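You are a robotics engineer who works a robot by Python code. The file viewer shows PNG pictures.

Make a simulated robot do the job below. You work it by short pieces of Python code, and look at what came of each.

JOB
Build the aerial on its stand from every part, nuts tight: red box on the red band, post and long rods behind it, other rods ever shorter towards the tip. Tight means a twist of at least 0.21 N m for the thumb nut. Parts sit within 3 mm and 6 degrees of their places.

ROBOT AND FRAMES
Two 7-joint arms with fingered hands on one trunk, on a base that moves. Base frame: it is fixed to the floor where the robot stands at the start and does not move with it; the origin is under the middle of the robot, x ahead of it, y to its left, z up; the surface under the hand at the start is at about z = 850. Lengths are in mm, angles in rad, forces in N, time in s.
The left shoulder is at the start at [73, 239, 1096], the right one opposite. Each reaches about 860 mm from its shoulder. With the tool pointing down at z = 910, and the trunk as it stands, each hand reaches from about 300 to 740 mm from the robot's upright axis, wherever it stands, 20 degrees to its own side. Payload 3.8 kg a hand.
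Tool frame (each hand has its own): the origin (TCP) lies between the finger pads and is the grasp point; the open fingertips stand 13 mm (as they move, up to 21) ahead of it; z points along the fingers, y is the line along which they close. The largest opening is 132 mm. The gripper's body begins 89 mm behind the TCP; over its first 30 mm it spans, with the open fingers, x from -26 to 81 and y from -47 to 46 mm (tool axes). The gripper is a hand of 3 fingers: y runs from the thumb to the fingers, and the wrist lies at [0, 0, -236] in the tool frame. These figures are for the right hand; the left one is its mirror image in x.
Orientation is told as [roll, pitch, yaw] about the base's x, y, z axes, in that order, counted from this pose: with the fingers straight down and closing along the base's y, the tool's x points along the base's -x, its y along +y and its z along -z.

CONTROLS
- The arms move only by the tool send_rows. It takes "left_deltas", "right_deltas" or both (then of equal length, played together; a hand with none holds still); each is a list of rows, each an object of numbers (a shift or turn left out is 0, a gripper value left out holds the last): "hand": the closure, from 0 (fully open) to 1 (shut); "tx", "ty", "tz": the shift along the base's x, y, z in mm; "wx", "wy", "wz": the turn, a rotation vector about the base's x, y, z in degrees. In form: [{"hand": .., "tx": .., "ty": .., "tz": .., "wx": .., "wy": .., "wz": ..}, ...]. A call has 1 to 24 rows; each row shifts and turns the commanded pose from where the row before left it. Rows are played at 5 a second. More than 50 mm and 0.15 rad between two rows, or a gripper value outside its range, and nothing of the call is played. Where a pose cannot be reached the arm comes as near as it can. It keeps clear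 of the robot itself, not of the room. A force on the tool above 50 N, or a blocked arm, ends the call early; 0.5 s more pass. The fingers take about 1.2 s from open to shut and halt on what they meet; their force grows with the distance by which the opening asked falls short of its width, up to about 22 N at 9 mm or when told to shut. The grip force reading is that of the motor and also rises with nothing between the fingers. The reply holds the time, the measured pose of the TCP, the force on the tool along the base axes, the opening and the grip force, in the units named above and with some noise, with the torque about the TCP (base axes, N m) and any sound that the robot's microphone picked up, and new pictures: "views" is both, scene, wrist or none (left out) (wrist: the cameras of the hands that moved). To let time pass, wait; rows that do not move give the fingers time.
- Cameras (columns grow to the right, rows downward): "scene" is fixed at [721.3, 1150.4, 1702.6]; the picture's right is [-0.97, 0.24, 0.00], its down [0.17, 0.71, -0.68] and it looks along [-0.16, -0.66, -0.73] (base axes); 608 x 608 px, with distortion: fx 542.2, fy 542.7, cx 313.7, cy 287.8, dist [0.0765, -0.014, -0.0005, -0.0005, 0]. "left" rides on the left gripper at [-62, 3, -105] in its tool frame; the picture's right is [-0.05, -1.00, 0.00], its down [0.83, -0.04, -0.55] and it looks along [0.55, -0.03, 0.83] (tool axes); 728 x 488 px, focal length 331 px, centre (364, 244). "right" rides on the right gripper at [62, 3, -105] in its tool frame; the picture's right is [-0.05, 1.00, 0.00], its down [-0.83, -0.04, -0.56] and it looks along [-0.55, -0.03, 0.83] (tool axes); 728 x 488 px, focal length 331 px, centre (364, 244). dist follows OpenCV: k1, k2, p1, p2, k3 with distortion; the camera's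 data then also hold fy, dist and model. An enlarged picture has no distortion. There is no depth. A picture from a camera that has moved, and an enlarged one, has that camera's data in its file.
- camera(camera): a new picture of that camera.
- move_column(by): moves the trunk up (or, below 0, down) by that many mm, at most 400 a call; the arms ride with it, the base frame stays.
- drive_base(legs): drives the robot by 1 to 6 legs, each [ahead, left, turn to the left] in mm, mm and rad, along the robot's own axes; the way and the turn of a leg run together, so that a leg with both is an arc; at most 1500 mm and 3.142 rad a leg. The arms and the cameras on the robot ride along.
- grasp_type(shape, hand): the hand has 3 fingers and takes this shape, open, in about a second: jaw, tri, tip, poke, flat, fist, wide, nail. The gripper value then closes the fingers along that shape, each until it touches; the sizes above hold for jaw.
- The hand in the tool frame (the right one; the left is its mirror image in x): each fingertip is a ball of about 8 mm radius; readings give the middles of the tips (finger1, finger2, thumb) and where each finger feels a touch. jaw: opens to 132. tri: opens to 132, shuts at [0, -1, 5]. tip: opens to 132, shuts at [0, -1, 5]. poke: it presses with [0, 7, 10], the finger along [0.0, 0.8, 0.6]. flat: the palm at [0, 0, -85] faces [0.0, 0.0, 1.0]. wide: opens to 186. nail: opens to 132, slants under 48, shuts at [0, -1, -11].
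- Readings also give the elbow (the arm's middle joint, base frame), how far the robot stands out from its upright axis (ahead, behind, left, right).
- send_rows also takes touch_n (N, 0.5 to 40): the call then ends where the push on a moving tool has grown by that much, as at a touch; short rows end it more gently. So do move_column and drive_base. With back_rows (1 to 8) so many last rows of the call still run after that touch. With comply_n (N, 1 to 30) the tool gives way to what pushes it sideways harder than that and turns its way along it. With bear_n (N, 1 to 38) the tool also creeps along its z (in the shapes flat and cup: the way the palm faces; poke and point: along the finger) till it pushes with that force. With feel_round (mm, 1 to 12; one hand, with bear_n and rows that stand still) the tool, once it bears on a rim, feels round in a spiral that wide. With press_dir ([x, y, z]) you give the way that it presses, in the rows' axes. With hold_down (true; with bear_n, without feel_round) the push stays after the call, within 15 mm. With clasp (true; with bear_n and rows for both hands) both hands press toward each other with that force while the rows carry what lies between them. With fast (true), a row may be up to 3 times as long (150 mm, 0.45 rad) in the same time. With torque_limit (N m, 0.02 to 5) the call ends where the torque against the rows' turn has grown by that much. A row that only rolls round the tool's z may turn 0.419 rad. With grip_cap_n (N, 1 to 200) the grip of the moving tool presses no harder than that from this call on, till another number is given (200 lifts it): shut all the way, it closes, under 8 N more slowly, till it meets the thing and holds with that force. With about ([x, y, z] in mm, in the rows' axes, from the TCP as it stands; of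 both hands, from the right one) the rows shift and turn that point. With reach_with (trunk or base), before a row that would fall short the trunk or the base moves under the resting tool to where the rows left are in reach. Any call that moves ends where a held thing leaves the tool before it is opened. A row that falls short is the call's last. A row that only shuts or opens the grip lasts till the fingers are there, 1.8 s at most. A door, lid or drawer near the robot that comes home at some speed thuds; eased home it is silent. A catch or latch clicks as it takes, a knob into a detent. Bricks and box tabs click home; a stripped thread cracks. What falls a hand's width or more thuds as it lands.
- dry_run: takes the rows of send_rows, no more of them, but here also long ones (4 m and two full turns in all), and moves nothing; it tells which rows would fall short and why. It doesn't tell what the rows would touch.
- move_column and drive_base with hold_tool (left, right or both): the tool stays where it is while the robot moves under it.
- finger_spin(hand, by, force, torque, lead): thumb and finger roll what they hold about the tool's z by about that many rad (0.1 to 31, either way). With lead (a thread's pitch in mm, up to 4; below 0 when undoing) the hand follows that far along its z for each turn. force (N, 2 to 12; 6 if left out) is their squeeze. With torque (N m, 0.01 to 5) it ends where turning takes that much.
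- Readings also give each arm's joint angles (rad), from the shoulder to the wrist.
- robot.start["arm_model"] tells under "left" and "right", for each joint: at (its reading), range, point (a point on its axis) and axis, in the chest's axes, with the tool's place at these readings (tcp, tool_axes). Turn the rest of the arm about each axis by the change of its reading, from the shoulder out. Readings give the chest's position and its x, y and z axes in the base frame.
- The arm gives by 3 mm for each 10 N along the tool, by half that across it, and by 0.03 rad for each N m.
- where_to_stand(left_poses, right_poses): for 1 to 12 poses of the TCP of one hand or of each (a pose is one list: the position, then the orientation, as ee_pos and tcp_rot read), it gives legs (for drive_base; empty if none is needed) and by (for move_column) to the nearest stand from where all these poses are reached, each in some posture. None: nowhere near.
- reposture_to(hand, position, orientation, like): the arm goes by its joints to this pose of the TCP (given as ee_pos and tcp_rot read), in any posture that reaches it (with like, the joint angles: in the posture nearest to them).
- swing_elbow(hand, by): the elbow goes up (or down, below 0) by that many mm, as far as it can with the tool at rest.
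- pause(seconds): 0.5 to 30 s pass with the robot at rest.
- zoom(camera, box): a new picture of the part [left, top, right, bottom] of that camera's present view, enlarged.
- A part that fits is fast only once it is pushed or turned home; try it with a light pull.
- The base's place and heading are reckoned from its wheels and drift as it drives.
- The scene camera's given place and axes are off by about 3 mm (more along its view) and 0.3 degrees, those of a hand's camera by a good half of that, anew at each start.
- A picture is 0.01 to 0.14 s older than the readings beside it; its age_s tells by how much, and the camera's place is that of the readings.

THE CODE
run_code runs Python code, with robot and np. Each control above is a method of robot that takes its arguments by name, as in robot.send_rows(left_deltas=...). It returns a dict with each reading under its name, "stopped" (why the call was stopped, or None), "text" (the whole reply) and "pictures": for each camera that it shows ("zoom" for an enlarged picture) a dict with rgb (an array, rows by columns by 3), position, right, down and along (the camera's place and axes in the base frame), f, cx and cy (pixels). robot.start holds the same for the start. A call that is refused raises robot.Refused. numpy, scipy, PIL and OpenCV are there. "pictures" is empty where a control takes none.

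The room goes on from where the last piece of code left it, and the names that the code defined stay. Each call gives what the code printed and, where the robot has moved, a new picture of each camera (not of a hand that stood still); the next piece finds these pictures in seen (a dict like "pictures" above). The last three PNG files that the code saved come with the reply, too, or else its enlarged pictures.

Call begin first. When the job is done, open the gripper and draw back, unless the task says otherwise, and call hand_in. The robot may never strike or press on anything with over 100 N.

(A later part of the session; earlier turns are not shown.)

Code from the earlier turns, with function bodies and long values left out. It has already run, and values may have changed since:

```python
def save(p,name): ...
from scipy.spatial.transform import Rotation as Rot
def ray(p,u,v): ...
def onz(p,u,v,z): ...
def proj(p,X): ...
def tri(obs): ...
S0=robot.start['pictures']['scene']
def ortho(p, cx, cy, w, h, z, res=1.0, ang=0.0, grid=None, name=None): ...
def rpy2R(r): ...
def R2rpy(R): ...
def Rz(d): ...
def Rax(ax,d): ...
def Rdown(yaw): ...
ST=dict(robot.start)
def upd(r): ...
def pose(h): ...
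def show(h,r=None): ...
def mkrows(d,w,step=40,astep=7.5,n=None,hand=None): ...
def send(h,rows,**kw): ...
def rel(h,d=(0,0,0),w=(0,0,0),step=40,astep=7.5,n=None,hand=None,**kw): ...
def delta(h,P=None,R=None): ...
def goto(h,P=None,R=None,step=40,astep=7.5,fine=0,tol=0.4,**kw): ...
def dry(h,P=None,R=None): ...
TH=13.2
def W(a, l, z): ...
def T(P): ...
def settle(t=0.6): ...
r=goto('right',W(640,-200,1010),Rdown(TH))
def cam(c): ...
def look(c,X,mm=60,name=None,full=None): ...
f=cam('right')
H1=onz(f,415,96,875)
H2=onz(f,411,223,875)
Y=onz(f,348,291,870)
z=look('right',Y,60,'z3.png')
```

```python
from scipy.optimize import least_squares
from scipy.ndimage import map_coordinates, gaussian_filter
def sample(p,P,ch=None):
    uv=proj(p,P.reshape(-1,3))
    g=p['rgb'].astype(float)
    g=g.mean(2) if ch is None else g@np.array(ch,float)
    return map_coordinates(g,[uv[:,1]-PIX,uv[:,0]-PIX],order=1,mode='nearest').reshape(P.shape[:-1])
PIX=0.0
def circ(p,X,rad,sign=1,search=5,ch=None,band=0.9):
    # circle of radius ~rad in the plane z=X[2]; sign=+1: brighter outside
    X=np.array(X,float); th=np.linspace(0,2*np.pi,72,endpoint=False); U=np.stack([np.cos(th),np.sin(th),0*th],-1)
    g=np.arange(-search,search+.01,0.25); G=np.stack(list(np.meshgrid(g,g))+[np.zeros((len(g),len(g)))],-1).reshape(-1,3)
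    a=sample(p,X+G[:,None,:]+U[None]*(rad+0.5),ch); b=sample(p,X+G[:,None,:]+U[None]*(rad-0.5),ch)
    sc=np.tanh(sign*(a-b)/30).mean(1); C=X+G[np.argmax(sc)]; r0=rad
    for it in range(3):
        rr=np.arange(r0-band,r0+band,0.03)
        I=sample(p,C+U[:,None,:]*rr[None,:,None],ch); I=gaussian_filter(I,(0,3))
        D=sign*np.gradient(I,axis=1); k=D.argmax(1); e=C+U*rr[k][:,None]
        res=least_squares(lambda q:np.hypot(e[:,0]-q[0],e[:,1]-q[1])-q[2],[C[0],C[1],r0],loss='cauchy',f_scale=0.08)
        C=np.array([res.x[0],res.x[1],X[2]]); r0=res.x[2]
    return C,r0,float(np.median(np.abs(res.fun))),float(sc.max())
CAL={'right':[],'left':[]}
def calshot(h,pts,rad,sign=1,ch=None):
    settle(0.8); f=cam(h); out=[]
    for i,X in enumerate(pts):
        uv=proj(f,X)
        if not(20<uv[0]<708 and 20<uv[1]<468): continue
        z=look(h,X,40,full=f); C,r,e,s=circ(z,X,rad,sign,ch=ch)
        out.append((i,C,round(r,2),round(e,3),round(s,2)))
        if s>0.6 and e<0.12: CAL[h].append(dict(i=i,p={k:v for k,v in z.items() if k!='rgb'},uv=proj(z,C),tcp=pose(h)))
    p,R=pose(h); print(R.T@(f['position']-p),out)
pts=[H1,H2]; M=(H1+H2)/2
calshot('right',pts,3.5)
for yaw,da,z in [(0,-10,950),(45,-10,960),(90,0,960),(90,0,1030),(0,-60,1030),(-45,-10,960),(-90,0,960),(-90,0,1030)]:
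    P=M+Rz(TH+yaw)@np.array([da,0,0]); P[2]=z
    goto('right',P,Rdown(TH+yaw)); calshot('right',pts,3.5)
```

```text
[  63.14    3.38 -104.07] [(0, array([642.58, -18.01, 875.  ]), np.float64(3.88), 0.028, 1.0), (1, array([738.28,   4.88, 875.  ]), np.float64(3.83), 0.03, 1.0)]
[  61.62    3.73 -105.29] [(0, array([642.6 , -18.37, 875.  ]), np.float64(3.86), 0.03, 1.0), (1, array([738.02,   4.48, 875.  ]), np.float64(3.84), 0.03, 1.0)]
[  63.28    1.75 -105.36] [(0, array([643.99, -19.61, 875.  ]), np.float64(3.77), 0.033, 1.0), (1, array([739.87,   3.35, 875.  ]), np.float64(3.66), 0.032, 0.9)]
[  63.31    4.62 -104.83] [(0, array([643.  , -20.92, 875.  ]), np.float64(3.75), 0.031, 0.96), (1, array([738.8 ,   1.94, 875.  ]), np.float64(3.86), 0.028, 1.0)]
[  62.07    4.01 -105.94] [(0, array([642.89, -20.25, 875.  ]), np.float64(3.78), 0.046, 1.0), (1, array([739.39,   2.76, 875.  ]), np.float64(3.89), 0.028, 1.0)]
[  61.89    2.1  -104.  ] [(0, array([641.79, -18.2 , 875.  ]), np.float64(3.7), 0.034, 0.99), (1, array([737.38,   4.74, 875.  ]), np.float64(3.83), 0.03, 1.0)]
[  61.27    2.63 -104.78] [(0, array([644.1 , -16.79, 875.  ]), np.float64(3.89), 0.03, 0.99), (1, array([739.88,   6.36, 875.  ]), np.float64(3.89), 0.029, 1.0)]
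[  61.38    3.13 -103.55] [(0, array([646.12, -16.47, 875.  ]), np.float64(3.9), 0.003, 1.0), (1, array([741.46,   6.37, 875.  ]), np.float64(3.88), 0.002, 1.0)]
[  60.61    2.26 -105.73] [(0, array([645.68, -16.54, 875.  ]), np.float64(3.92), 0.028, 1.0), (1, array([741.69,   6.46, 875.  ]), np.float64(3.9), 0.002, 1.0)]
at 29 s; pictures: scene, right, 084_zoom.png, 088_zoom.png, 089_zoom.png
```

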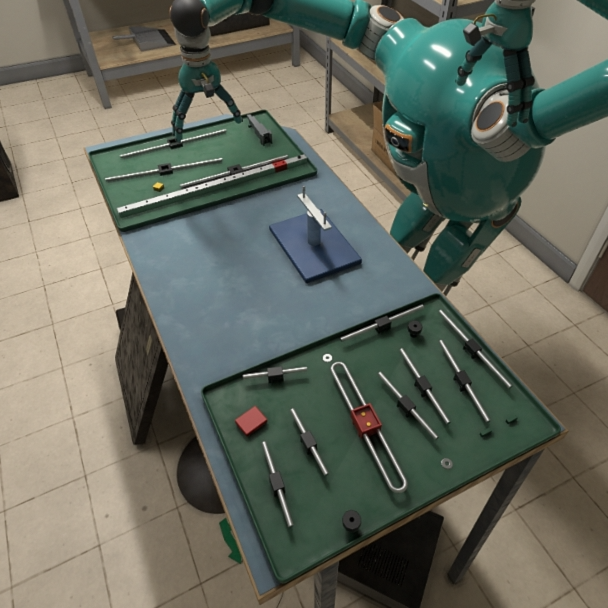

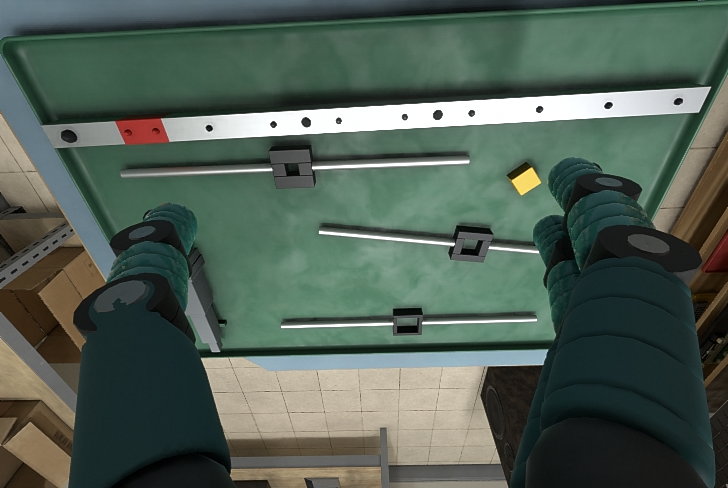

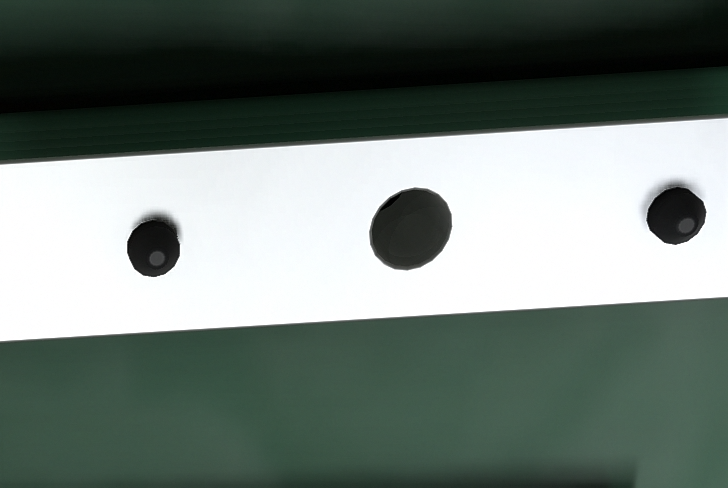

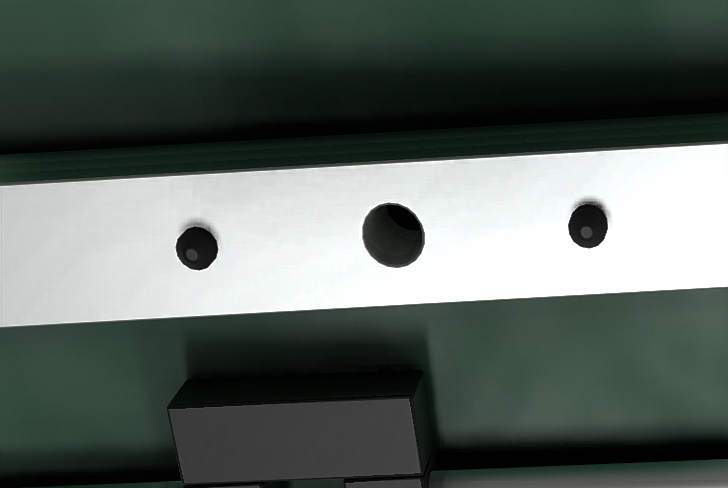

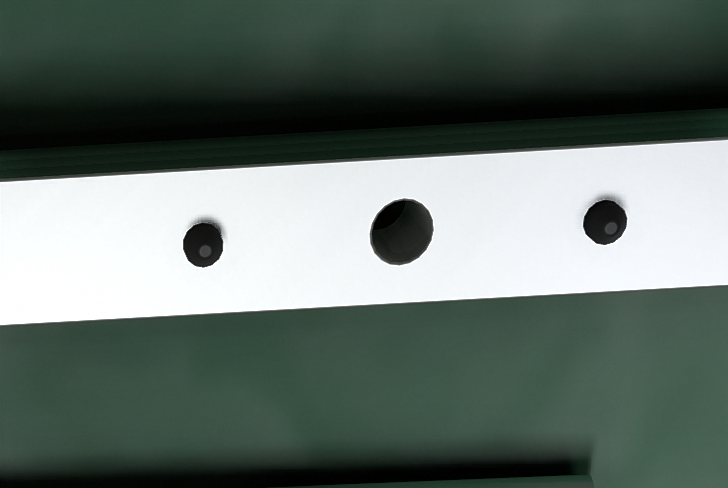

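```python
def camR(p): return np.stack([p['right'],p['down'],p['along']],1)
def ortho_n(R):
    U,_,V=np.linalg.svd(R); return U@V
def withpose(p,pos,R):
    q=dict(p); q['position']=pos; q['right']=R[:,0]; q['down']=R[:,1]; q['along']=R[:,2]; return q
def fitcal(h,mode,npts,pts0):
    D=CAL[h]
    Rm=ortho_n(sum(d['tcp'][1].T@camR(d['p']) for d in D)); tm=np.mean([d['tcp'][1].T@(d['p']['position']-d['tcp'][0]) for d in D],0)
    def camof(d,q):
        if mode=='cam': R=ortho_n(camR(d['p'])); pos=d['p']['position']
        elif mode=='tcp': R=d['tcp'][1]@Rm; pos=d['tcp'][0]+d['tcp'][1]@tm
        elif mode=='mix': R=ortho_n(camR(d['p'])); pos=d['tcp'][0]+d['tcp'][1]@tm
        return withpose(d['p'],pos+R@q[:3],R@Rot.from_rotvec(q[3:6]/1000).as_matrix())
    def res(q):
        o=[]
        for d in D:
            c=camof(d,q); X=q[6+3*d['i']:9+3*d['i']]
            o+=list((proj(c,X)-d['uv'])*((X-c['position'])@c['along'])/c['f'])
        return np.array(o+list(q[:3]*0.05)+list(q[3:6]*0.02))
    s=least_squares(res,np.r_[np.zeros(6),np.ravel(pts0)])
    print(mode,'rms',np.sqrt(np.mean(s.fun[:-6]**2)).round(3),'q',s.x[:6],'pts',s.x[6:].reshape(-1,3).tolist(),'tm',tm)
    print(s.fun[:-6])
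    return s.x,Rm,tm
for m in ('cam','tcp','mix'): fitcal('right',m,2,pts)
for d in CAL['right'][::2]:
    print(Rot.from_matrix(d['tcp'][1].T@ortho_n(camR(d['p']))).as_rotvec()*1000, d['p']['position']-d['tcp'][0]-d['tcp'][1]@np.array([62,3,-105]))
```

```text
cam rms 0.446 q [ -0.27   1.53  -3.2   -5.46  -1.42 -10.21] pts [[644.047071611431, -19.233708971715274, 875.3518263129241], [741.2900953808103, 4.999040143981049, 875.3496735936689]] tm [  62.06    3.07 -104.84]
[-0.31  0.13 -0.22  0.29  0.29  0.36  0.44  0.21  1.05 -0.58  1.17 -0.79 -0.98  0.29 -0.77  0.27 -0.23 -0.49  0.02 -0.43  0.06  0.12  0.17  0.29 -0.15 -0.25
 -0.25 -0.2  -0.5   0.17 -0.18  0.25  0.14  0.17  0.27  0.19]
tcp rms 0.549 q [  0.16   0.27  -1.77  -9.46   0.76 -16.91] pts [[644.7020964681622, -18.467574532849824, 874.6471654426783], [741.3605952357857, 6.350733588743747, 874.9112804661261]] tm [  62.06    3.07 -104.84]
[ 0.48 -0.35  0.42 -0.33  1.26  1.    1.3   0.84 -0.42 -1.1  -0.52 -1.04 -0.48  0.21 -0.51  0.12  0.21  0.06  0.2   0.21 -0.66  0.09 -0.22 -0.23 -0.36  0.09
 -0.4   0.03 -0.29 -0.46 -0.3  -0.07 -0.06  0.47  0.35  0.46]
mix rms 0.582 q [  1.24  -2.42   0.81 -11.23  -2.32 -23.67] pts [[644.4190417081631, -18.778534922538878, 870.1652811574687], [741.4719644069181, 6.652588460413956, 870.2929327549692]] tm [  62.06    3.07 -104.84]
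[ 0.35 -0.61  0.54 -0.56  1.06  1.35  1.36  1.09 -0.53 -0.74 -0.56 -0.89 -0.4  -0.11 -0.4  -0.22  0.47  0.26  0.35  0.3  -0.67  0.06 -0.44 -0.19 -0.27  0.13
 -0.3   0.19 -0.29 -0.68 -0.28 -0.39 -0.27  0.45  0.28  0.55]
[-453.16 -476.9  1572.82] [-1.2   0.11 -0.92]
[-450.54 -475.18 1572.73] [0.2  0.8  0.29]
[-451.25 -474.73 1570.72] [ 0.39 -1.75  0.36]
[-453.94 -477.86 1571.99] [-1.28 -1.64 -0.16]
[-453.04 -475.04 1570.9 ] [-0.97 -0.31  0.94]
[-451.62 -474.97 1567.97] [ 0.31 -0.85 -0.99]
[-450.66 -476.87 1569.84] [ 0.43 -0.7  -0.22]
[-453.3  -478.2  1572.45] [ 0.27 -0.56 -1.45]
[-453.68 -474.99 1570.17] [-0.4  -1.52  0.73]
at 29 s; pictures: none, as the robot has not moved
```

```python
def fitcal2(h,pts0,sp=0.5,sr=1.2):
    D=CAL[h]; n=len(pts0)
    keys=[]; 
    for d in D:
        k=tuple(np.round(d['tcp'][0],0)); d['k']=keys.index(k) if k in keys else (keys.append(k) or len(keys)-1)
    m=len(keys)
    def res(q):
        o=[]
        for d in D:
            e=q[6+3*n+6*d['k']:12+3*n+6*d['k']]
            R=ortho_n(camR(d['p'])); c=withpose(d['p'],d['p']['position']+R@q[:3]+e[:3],R@Rot.from_rotvec((q[3:6]+e[3:])/1000).as_matrix())
            X=q[6+3*d['i']:9+3*d['i']]
            o+=list((proj(c,X)-d['uv'])*((X-c['position'])@c['along'])/c['f']/0.06)
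        E=q[6+3*n:].reshape(m,6)
        return np.r_[o,q[:3]/1.3,q[3:6]/2.5,(E[:,:3]/sp).ravel(),(E[:,3:]/sr).ravel()]
    s=least_squares(res,np.r_[np.zeros(6),np.ravel(pts0),np.zeros(6*m)])
    cov=np.linalg.inv(s.jac.T@s.jac)
    print('q',s.x[:6],'+-',np.sqrt(np.diag(cov))[:6],'\npts',s.x[6:6+3*n].reshape(-1,3),'chi2',(s.fun**2).sum(),len(D)*2-3*n)
    return s.x[:6],s.x[6:6+3*n].reshape(-1,3)
q,PP=fitcal2('right',pts); print(np.linalg.norm(PP[0]-PP[1]))
goto('right',W(560,-300,1020),Rdown(TH+0)); settle()
f=cam('right'); 
z=look('right',[535,-247,870],170,'z1.png')
```

```text
q [-1.03  0.32  0.21 -2.27 -1.05 -0.76] +- [0.47 0.85 1.12 1.84 1.97 2.29] 
pts [[644.16 -18.99 872.44]
 [741.32   4.32 872.17]] chi2 21.577654109061875 30
99.91793223685332
at 32 s; pictures: scene, right, z1.png
```

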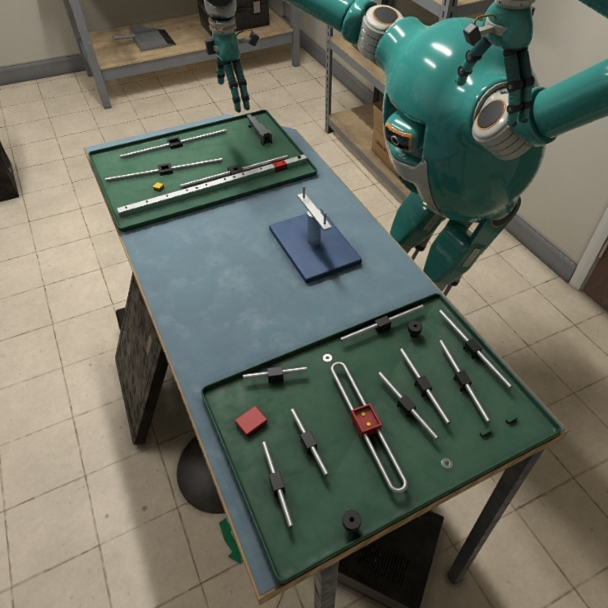

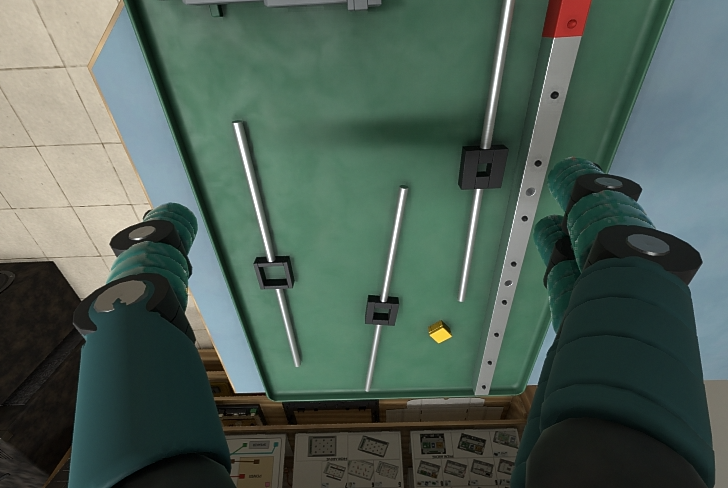

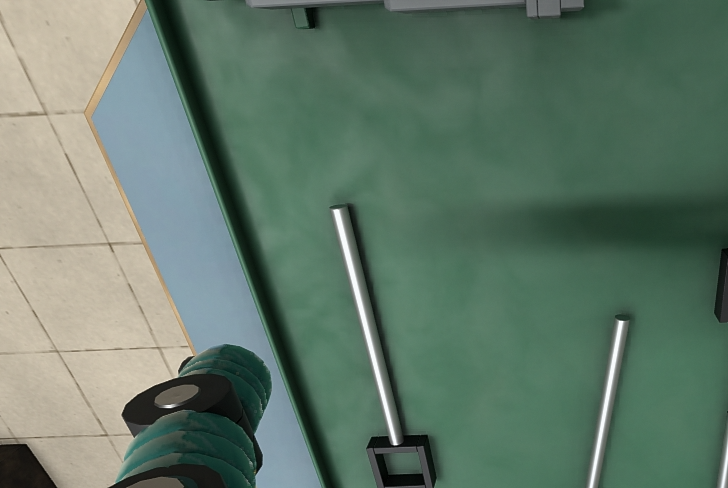

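```python
QC={'right':q.copy(),'left':np.zeros(6),'scene':np.zeros(6)}
def corr(c,p):
    R=ortho_n(camR(p)); q=QC[c]
    return withpose(p,np.array(p['position'])+R@q[:3],R@Rot.from_rotvec(q[3:6]/1000).as_matrix())
def cam(c): return corr(c,robot.camera(camera=c)['pictures'][c])
def look(c,X,mm=60,name=None,full=None):
    full=full or cam(c)
    uv=proj(full,np.array(X,float)); dist=(np.array(X)-full['position'])@full['along']
    Hh,Ww=full['rgb'].shape[:2]
    hh=max(full['f']*mm/dist/2,Hh/12.); hw=hh*Ww/Hh
    hh=min(hh,Hh/2);hw=min(hw,Ww/2)
    u=np.clip(uv[0],hw,Ww-hw); v=np.clip(uv[1],hh,Hh-hh)
    raw=robot.zoom(camera=c,box=[float(u-hw),float(v-hh),float(u+hw),float(v+hh)])['pictures']['zoom']
    z=corr(c,raw); z['raw']={k:v for k,v in raw.items() if k!='rgb'}
    z['tcp']={h:pose(h) for h in ('left','right')}
    if name: save(z,name)
    return z
HOLE=PP.copy()
goto('right',W(430,-350,1000),Rdown(TH+0)); settle()
zp=look('right',[535,-247,870],130,'z1.png')
ortho(zp,535,-247,200,100,878,0.2,np.radians(TH),10,'z2.png');
```

```text
at 34 s; pictures: scene, right, z1.png, z2.png
```

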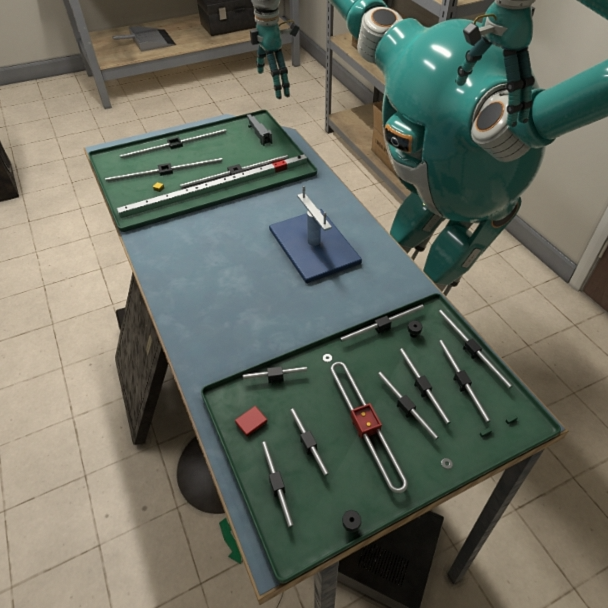

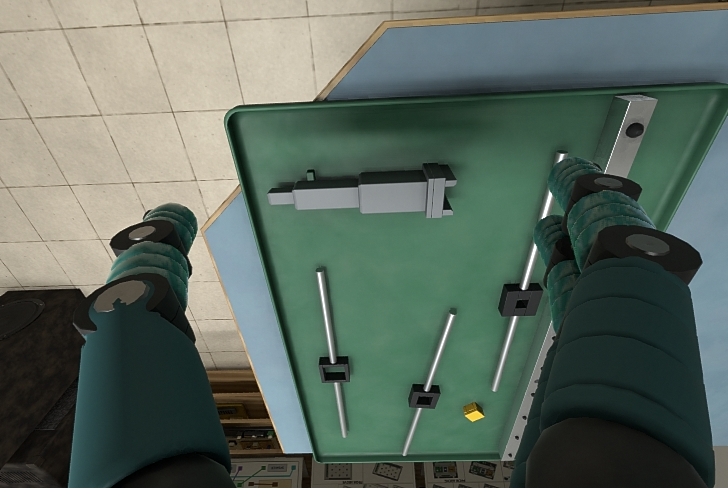

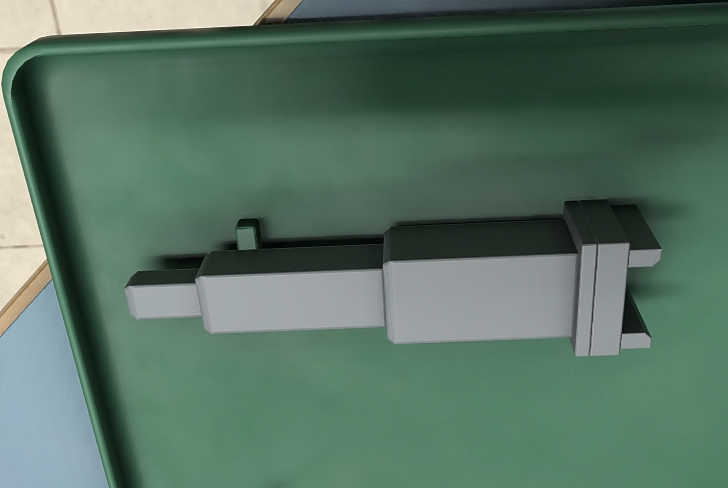

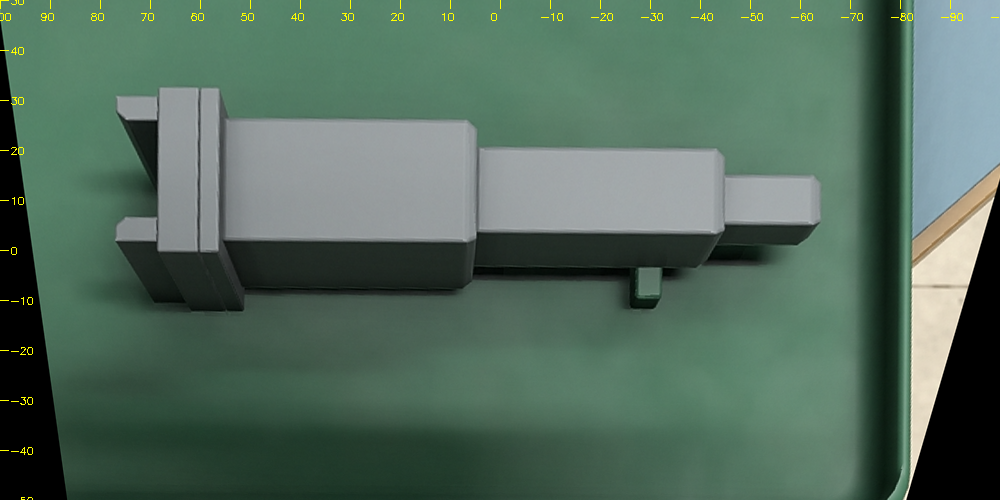

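```python
goto('right',W(480,-100,1080),Rdown(TH+0))
goto('right',W(500,99,1030),Rdown(TH+0)); settle()
S1=np.array([502.4,167,960.]);S2=np.array([478.9,267.6,960])
f=cam('right'); za=look('right',(S1+S2)/2,110,'z1.png')
```

```text
at 38 s; pictures: scene, right, z1.png
```

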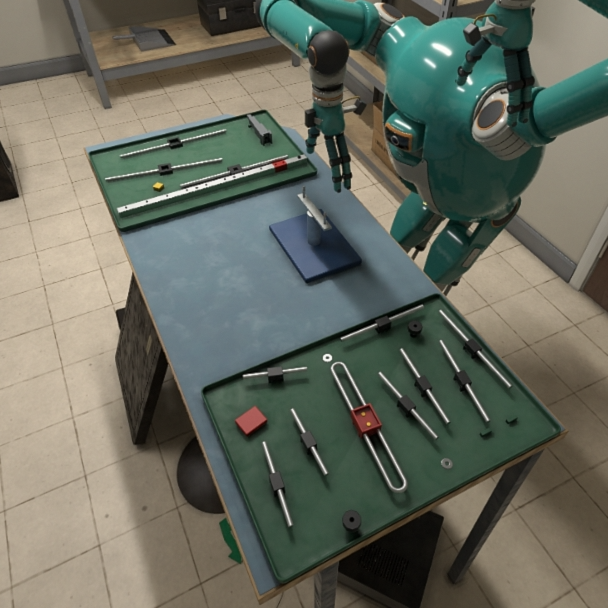

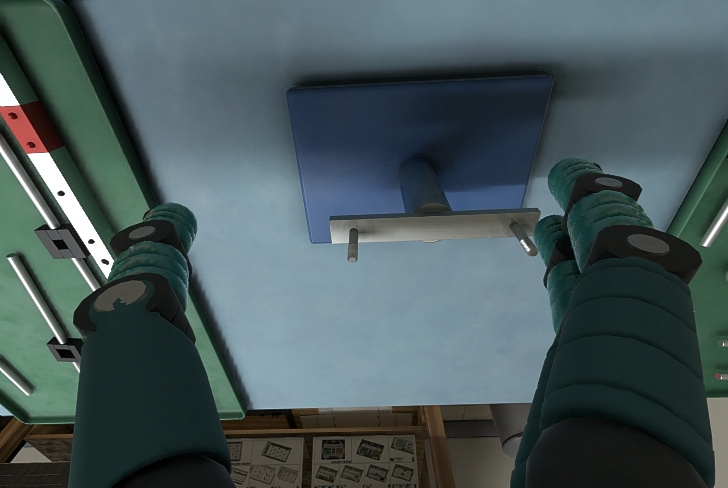

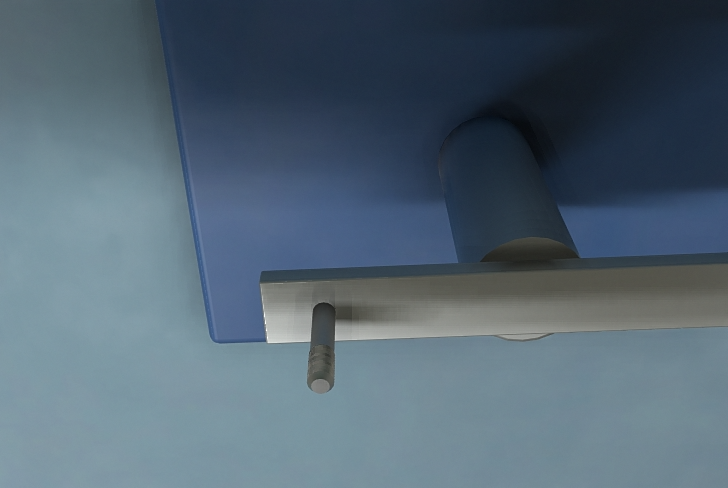

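```python
X1,e1=tri([(S0,303.7,186.5),(f,352.5,260)]);X2,e2=tri([(S0,324.9,212.5),(f,531,252)]);print(X1,e1,X2,e2,np.linalg.norm(X1-X2))
print(onz(f,353,231,X1[2]-30))
za1=look('right',X1-[0,0,10],45,'z1.png');za2=look('right',X2-[0,0,10],45)
MS=(X1+X2)/2
goto('right',np.r_[MS[:2],1050],Rdown(TH+90)); settle()
zb1=look('right',X1-[0,0,10],45,'z2.png');zb2=look('right',X2-[0,0,10],45,'z3.png')
```

```text
[510.86 210.5  990.21] [1.49, 1.49] [488.44 304.39 989.28] [0.72, 0.72] 96.53291396353404
[509.56 210.69 960.21]
goto residual [-0.85 -2.66 -1.4 ] [ 0.1  -0.15 -0.45]
at 42 s; pictures: scene, right, z1.png, z2.png, z3.png
```

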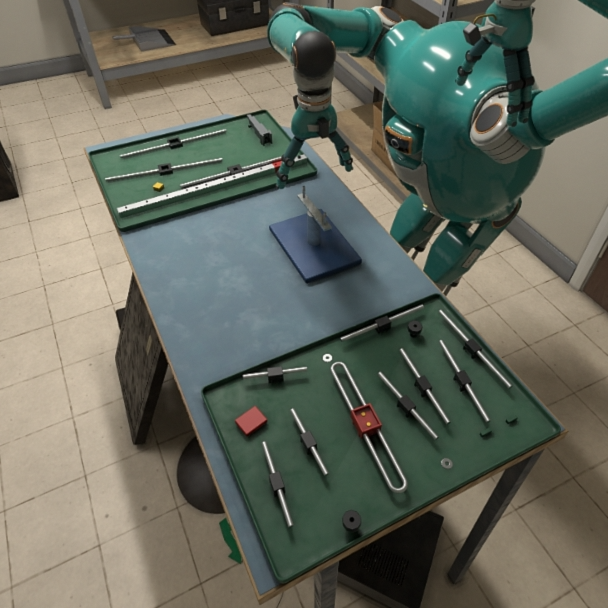

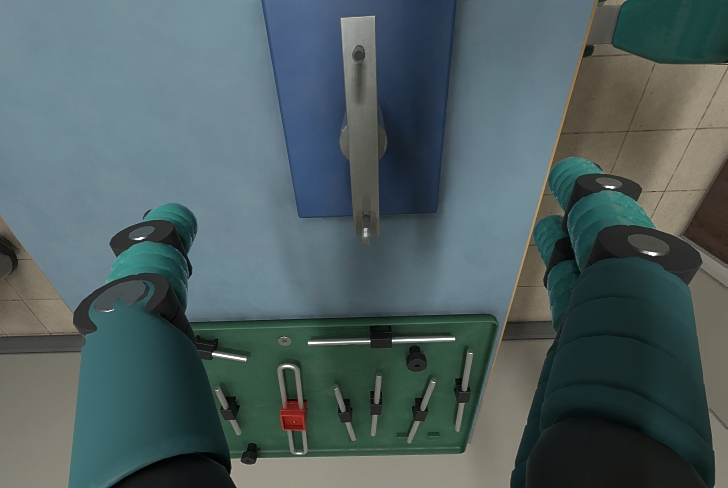

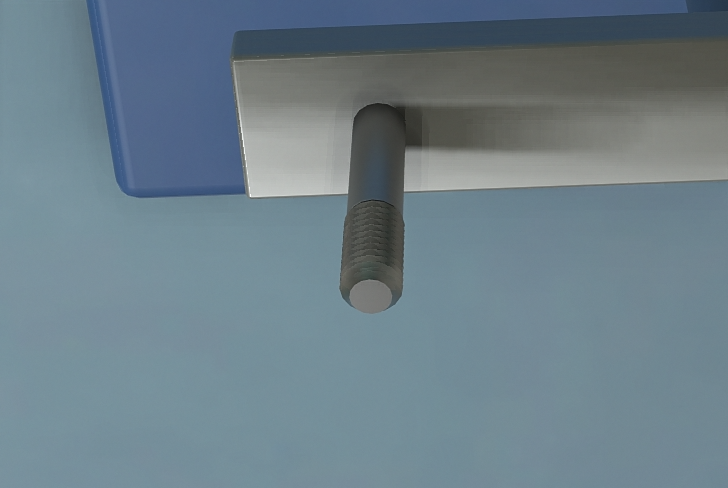

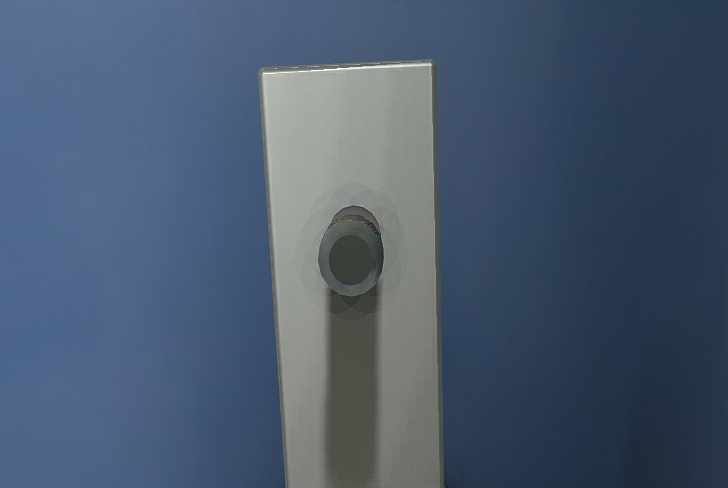

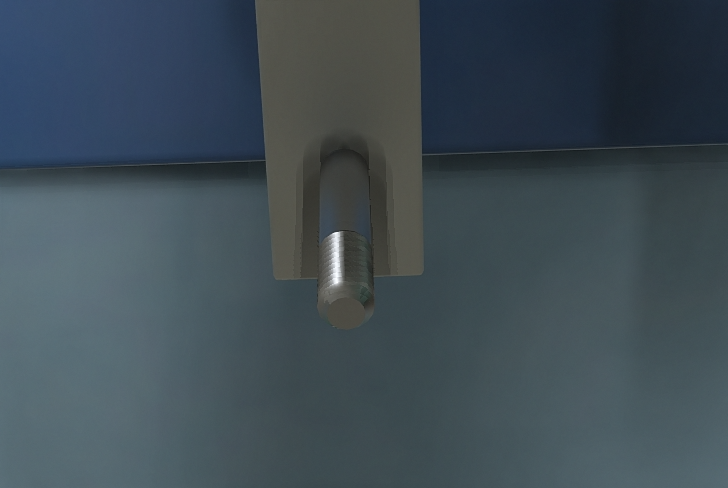

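```python
X1,e1=tri([(za1,371,296),(zb1,350.5,260)]);print(X1,e1)
for z in (X1[2]-1,X1[2],X1[2]+1):
    a=onz(zb1,350.5,260,z);b=onz(zb2,346,313,z);print(z,a,b,np.linalg.norm(a-b),np.degrees(np.arctan2(*(b-a)[1::-1])))
X2=onz(zb2,346,313,X1[2]); print(circ(za2,X2,2.0,sign=-1,search=3,band=0.5),circ(za2,X2,2.0,sign=1,search=3,band=0.5))
# plate corners
print(tri([(za1,232,60),(zb1,432,63)]),tri([(za1,248,197),(zb1,262,72)]))
save(za2,'z1.png')
print(HOLE,np.degrees(np.arctan2(*(HOLE[1]-HOLE[0])[1::-1])))
MB=HOLE.mean(0)
goto('right',W(560,-50,1060),Rdown(TH+30))
goto('right',np.r_[MB[:2],940],Rdown(TH)); settle(); show('right')
f=cam('right'); z=look('right',MB,140)
ortho(z,MB[0],MB[1],140,160,872.3,0.2,np.radians(TH),10,'z2.png');
```

```text
[511.88 211.51 986.83] [0.03, 0.03]
985.8312850632428 [511.88 211.55 985.83] [489.53 308.95 985.83] 99.92677175691992 102.91982979492026
986.8312850632428 [511.88 211.47 986.83] [489.67 308.3  986.83] 99.33782504333313 102.91982979492023
987.8312850632428 [511.88 211.4  987.83] [489.8  307.65 987.83] 98.74887832974633 102.91982979492028
(array([492.03, 311.6 , 986.83]), np.float64(1.8918936499289984), 0.1817561030811432, 0.366372736420697) (array([489.81, 308.53, 986.83]), np.float64(1.9942729413017977), 0.030753118208386665, 0.6245432672927687)
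(array([506.84, 195.47, 956.98]), [0.05, 0.05]) (array([523.28, 199.25, 957.16]), [0.11, 0.11])
[[644.16 -18.99 872.44]
 [741.32   4.32 872.17]] 13.492152355986658
right pos [692.3  -8.1 940.7] rpy [-0.1  0.2 13.3] F [-0.5 -0.4 -0.1] T [0.0, 0.03, 0.0] gap 131.7 gf 0.1 stop None
at 46 s; pictures: scene, right, z1.png, z2.png
```

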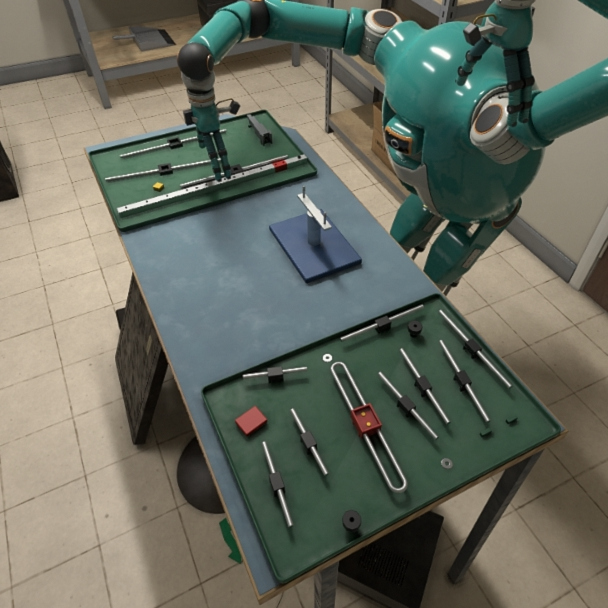

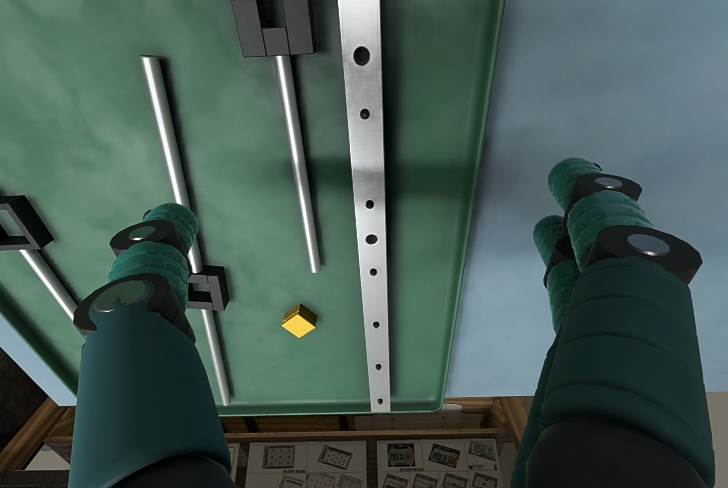

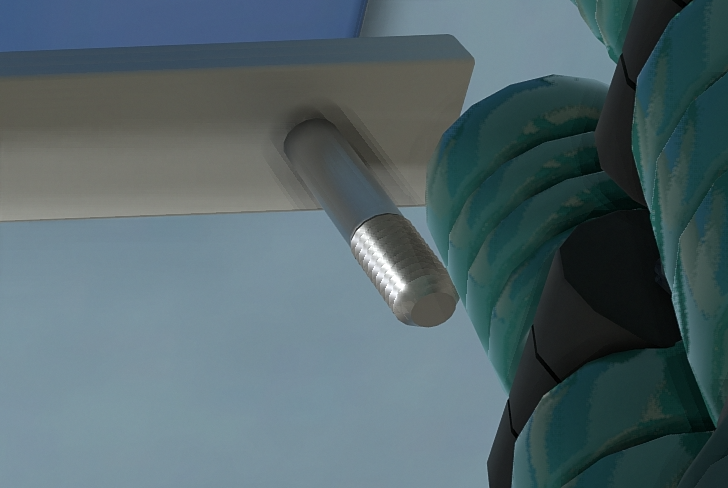

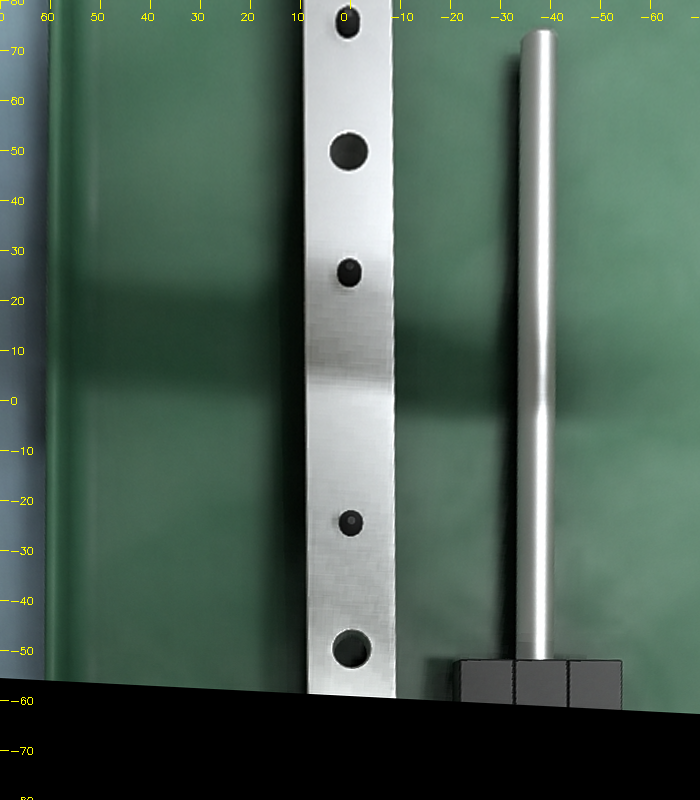

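```python
STUD=np.array([[511.9,211.5,986.5],[489.6,308.7,986.5]])
def grip(h,v,n=1,**kw): return send(h,[dict(hand=float(v))]+[dict()]*(n-1) if n==1 else [dict(hand=float(v))]*n,**kw)
GM={}
for sh in ('nail','tip','jaw'):
    r=upd(robot.grasp_type(shape=sh,hand='right'))
    GM[sh]=[]
    for v in (0,0.3,0.5,0.6,0.7,0.8,0.9,1.0):
        r=grip('right',v,2); GM[sh].append((v,r['right_finger_gap']))
        print(sh,v,r['right_finger_gap'],r['right_finger_force'],r['right_fingertips'])
        if v==0.8: save(cam('right'),sh+'.png')
    grip('right',0.5)
grip('right',0.8)
```

```text
nail 0 131.7 0.0 [[12.3, 74.1, 5.0], [-11.6, 74.0, 4.9], [0.1, -75.0, 4.0]]
nail 0.3 86.7 0.1 [[12.7, 50.0, 5.8], [-11.9, 49.7, 5.9], [0.1, -51.2, 4.8]]
nail 0.5 66.4 0.1 [[12.2, 40.1, 1.6], [-12.7, 40.1, 2.5], [0.5, -41.6, -0.1]]
nail 0.6 53.0 0.0 [[12.1, 33.5, -8.0], [-12.2, 34.7, -8.0], [-0.8, -34.6, -8.3]]
nail 0.7 40.6 0.0 [[11.1, 28.0, -10.6], [-12.6, 27.6, -10.9], [-0.4, -29.3, -12.0]]
nail 0.8 26.8 0.0 [[11.1, 21.0, -10.8], [-11.2, 21.3, -11.5], [0.7, -21.7, -11.3]]
nail 0.9 12.3 0.1 [[11.4, 12.9, -10.9], [-12.0, 12.8, -10.8], [0.2, -14.8, -13.2]]
nail 1.0 0.0 21.8 [[11.2, 0.5, -13.0], [-11.7, 1.1, -12.9], [-0.3, -3.8, -14.6]]
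tip 0 131.7 0.0 [[12.3, 73.8, 5.0], [-11.6, 73.2, 4.4], [0.3, -75.0, 4.5]]
tip 0.3 92.2 0.0 [[12.0, 54.1, 6.3], [-12.4, 54.8, 6.5], [0.1, -55.1, 3.9]]
tip 0.5 65.4 0.1 [[11.4, 40.9, 4.8], [-12.0, 40.1, 5.3], [-0.5, -42.1, 4.1]]
tip 0.6 53.1 0.0 [[12.5, 33.9, 4.9], [-12.2, 33.8, 5.5], [0.4, -34.3, 4.1]]
tip 0.7 38.8 0.2 [[11.8, 27.3, 5.4], [-11.9, 26.5, 4.8], [0.0, -28.7, 3.6]]
tip 0.8 24.6 0.1 [[11.2, 21.0, 6.7], [-12.7, 21.3, 6.8], [-0.1, -20.9, 3.4]]
tip 0.9 12.9 0.0 [[12.7, 14.1, 5.9], [-12.1, 14.6, 4.3], [0.9, -15.7, 4.3]]
tip 1.0 0.2 22.3 [[12.3, 2.0, 2.8], [-12.5, 2.4, 3.6], [0.3, -1.5, 2.2]]
jaw 0 130.4 0.1 [[11.9, 74.1, 5.1], [-11.9, 74.1, 4.7], [-0.1, -74.9, 3.7]]
jaw 0.3 91.3 0.1 [[12.1, 52.8, 5.4], [-12.4, 53.0, 6.2], [0.3, -54.5, 4.3]]
jaw 0.5 64.6 0.0 [[13.2, 40.4, 5.1], [-12.7, 41.4, 4.3], [-0.2, -42.1, 3.6]]
jaw 0.6 48.5 0.1 [[11.9, 31.2, 4.8], [-11.1, 32.5, 5.1], [0.0, -31.4, 3.0]]
jaw 0.7 39.5 0.1 [[12.0, 27.9, 4.7], [-11.8, 28.2, 4.8], [0.3, -29.8, 3.9]]
jaw 0.8 26.1 0.0 [[11.8, 20.1, 4.1], [-11.9, 19.2, 4.7], [0.6, -22.3, 4.6]]
jaw 0.9 14.1 0.1 [[11.7, 13.6, 4.2], [-12.0, 13.9, 4.9], [0.5, -12.9, 2.5]]
jaw 1.0 0.0 21.9 [[11.7, 1.9, 4.2], [-12.1, 1.3, 4.6], [0.2, -1.8, 2.1]]
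at 82 s; pictures: scene, right, nail.png, tip.png, jaw.png
```

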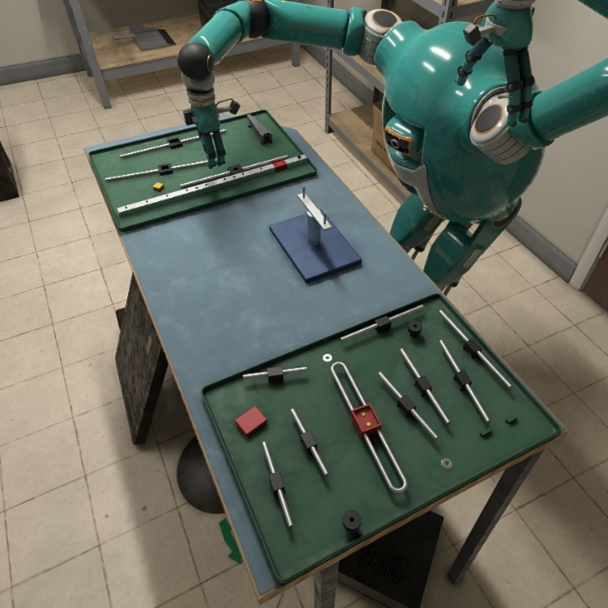

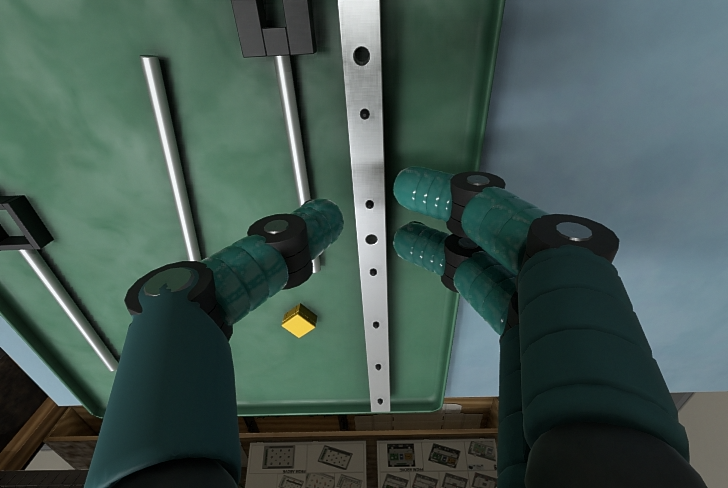

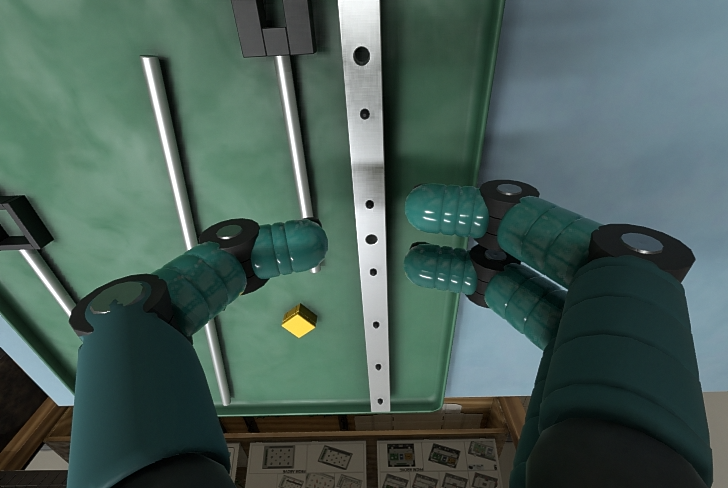

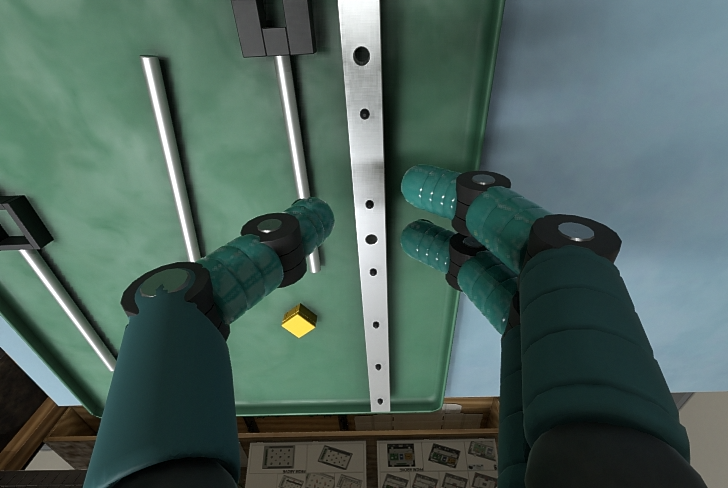

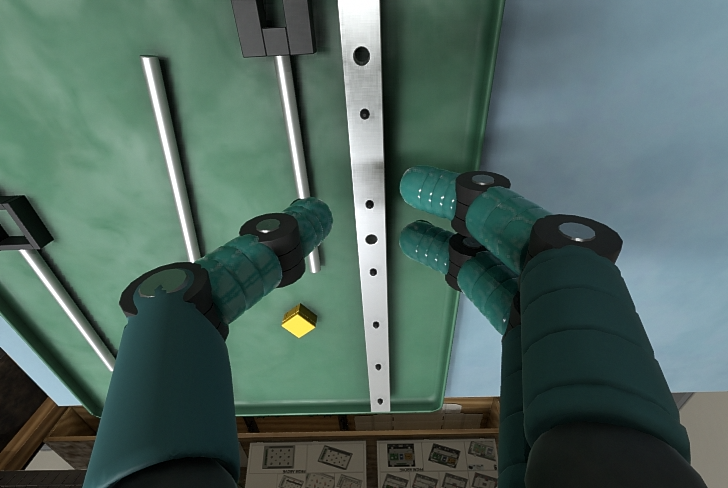

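```python
ub=(HOLE[1]-HOLE[0]);ub[2]=0;ub/=np.linalg.norm(ub); yawb=np.degrees(np.arctan2(ub[1],ub[0]))
G=MB-10*ub
grip('right',0.78)
goto('right',np.r_[G[:2],895],Rdown(yawb),fine=2); settle(); show('right'); F0=np.array(ST['right_contact_force']);T0=np.array(ST['right_ft_torque'])
r=goto('right',np.r_[G[:2],868.5],Rdown(yawb),step=5,touch_n=4); settle(); show('right')
save(cam('right'),'z1.png')
```

```text
right pos [683.7  -8.4 895.2] rpy [ 0.1 -0.1 13.2] F [-0.5  0.4  0.6] T [-0.01, -0.01, -0.01] gap 28.6 gf 0.0 stop None
right pos [683.9 -10.5 869.2] rpy [-0.2 -0.1 13.4] F [-0.4  0.3  1.8] T [0.03, 0.0, 0.0] gap 28.9 gf 0.1 stop None
at 88 s; pictures: scene, right, z1.png
```

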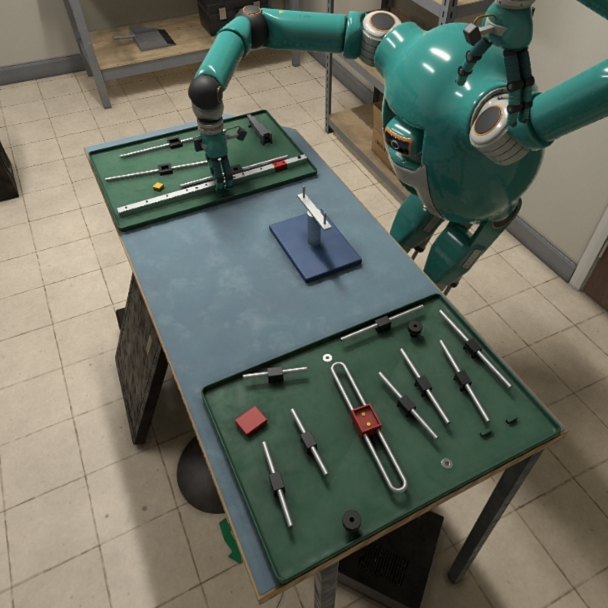

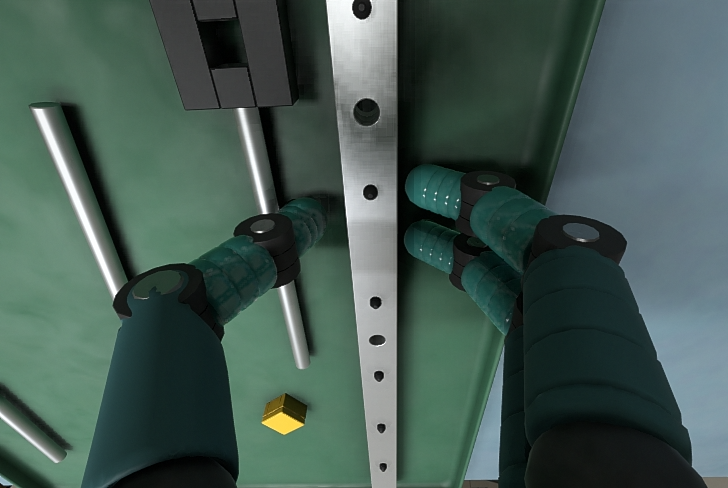

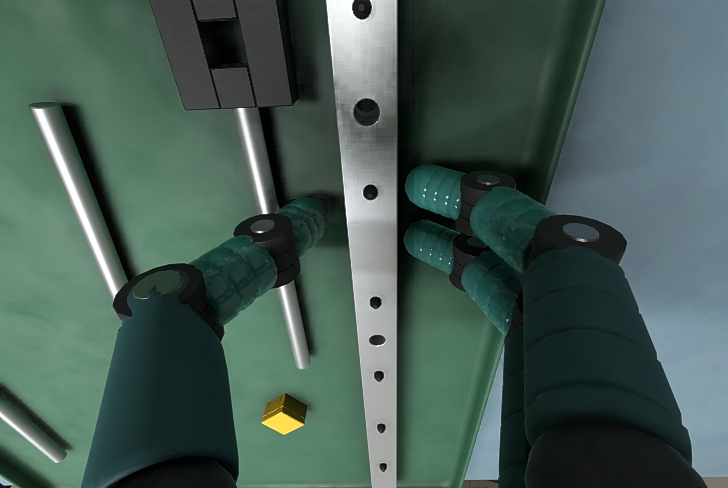

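```python
rel('right',(0,0.7,0.8)); settle(); show('right'); print(ST['text'][ST['text'].find('right_fingertips'):][:300])
grip('right',1.0); settle(); show('right')
fg=cam('right'); zg=look('right',HOLE[0],50); zg2=look('right',HOLE[1],50)
cg=[circ(zg,HOLE[0],3.9),circ(zg2,HOLE[1],3.9)];print(cg)
rel('right',(0,0,15),step=3); settle(1.5); show('right'); print(ST['text'][ST['text'].find('right_fingertips'):][:300])
```

```text
right pos [683.9  -9.8 869.4] rpy [-0.2 -0.1 13.4] F [-0.4  0.   0.6] T [0.05, -0.01, 0.02] gap 29.1 gf 0.1 stop None
right_fingertips: [[11.9, 23.1, 5.3], [-12.4, 22.0, 5.8], [-0.6, -24.6, 3.7]]
right_touch: [[12.9, 21.7, 14.4], -, -]
right_joint angles: [1.911, 1.004, -1.388, 1.497, 1.667, -1.485, -0.658]
right_elbow: [533.8, -268.3, 1127.3]
trunk travel left (down, up): [-396.0, 86.0]
robot x, y, heading: [86.1,
right pos [682.9  -9.8 868.9] rpy [-0.2 -0.1 13.4] F [0.  0.9 0.2] T [0.0, -0.06, 0.01] gap 15.1 gf 22.1 stop None
[(array([645.12, -19.39, 872.44]), np.float64(3.768392152437799), 0.036011467102758044, 0.9724251803600813), (array([742.34,   3.43, 872.17]), np.float64(3.856290968066803), 0.07233801063005085, 0.9908551552958992)]
right pos [682.7 -10.1 883.2] rpy [-0.2 -0.1 13.4] F [ 0.2 -0.6 -1.5] T [0.03, 0.0, 0.01] gap 15.1 gf 22.1 stop None
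right_fingertips: [[12.1, 14.8, 4.8], [-12.2, 14.5, 5.2], [0.1, -15.0, 2.8]]
right_touch: [[11.8, 8.9, 5.3], [-11.7, 9.2, 4.8], [0.5, -9.0, 2.6]]
right_joint angles: [1.93, 1.009, -1.374, 1.496, 1.681, -1.513, -0.66]
right_elbow: [530.0, -265.5, 1133.8]
trunk travel left (down, up): [-396.0, 86.0]
r
at 94 s; pictures: scene, right, 177_zoom.png, 179_zoom.png
```

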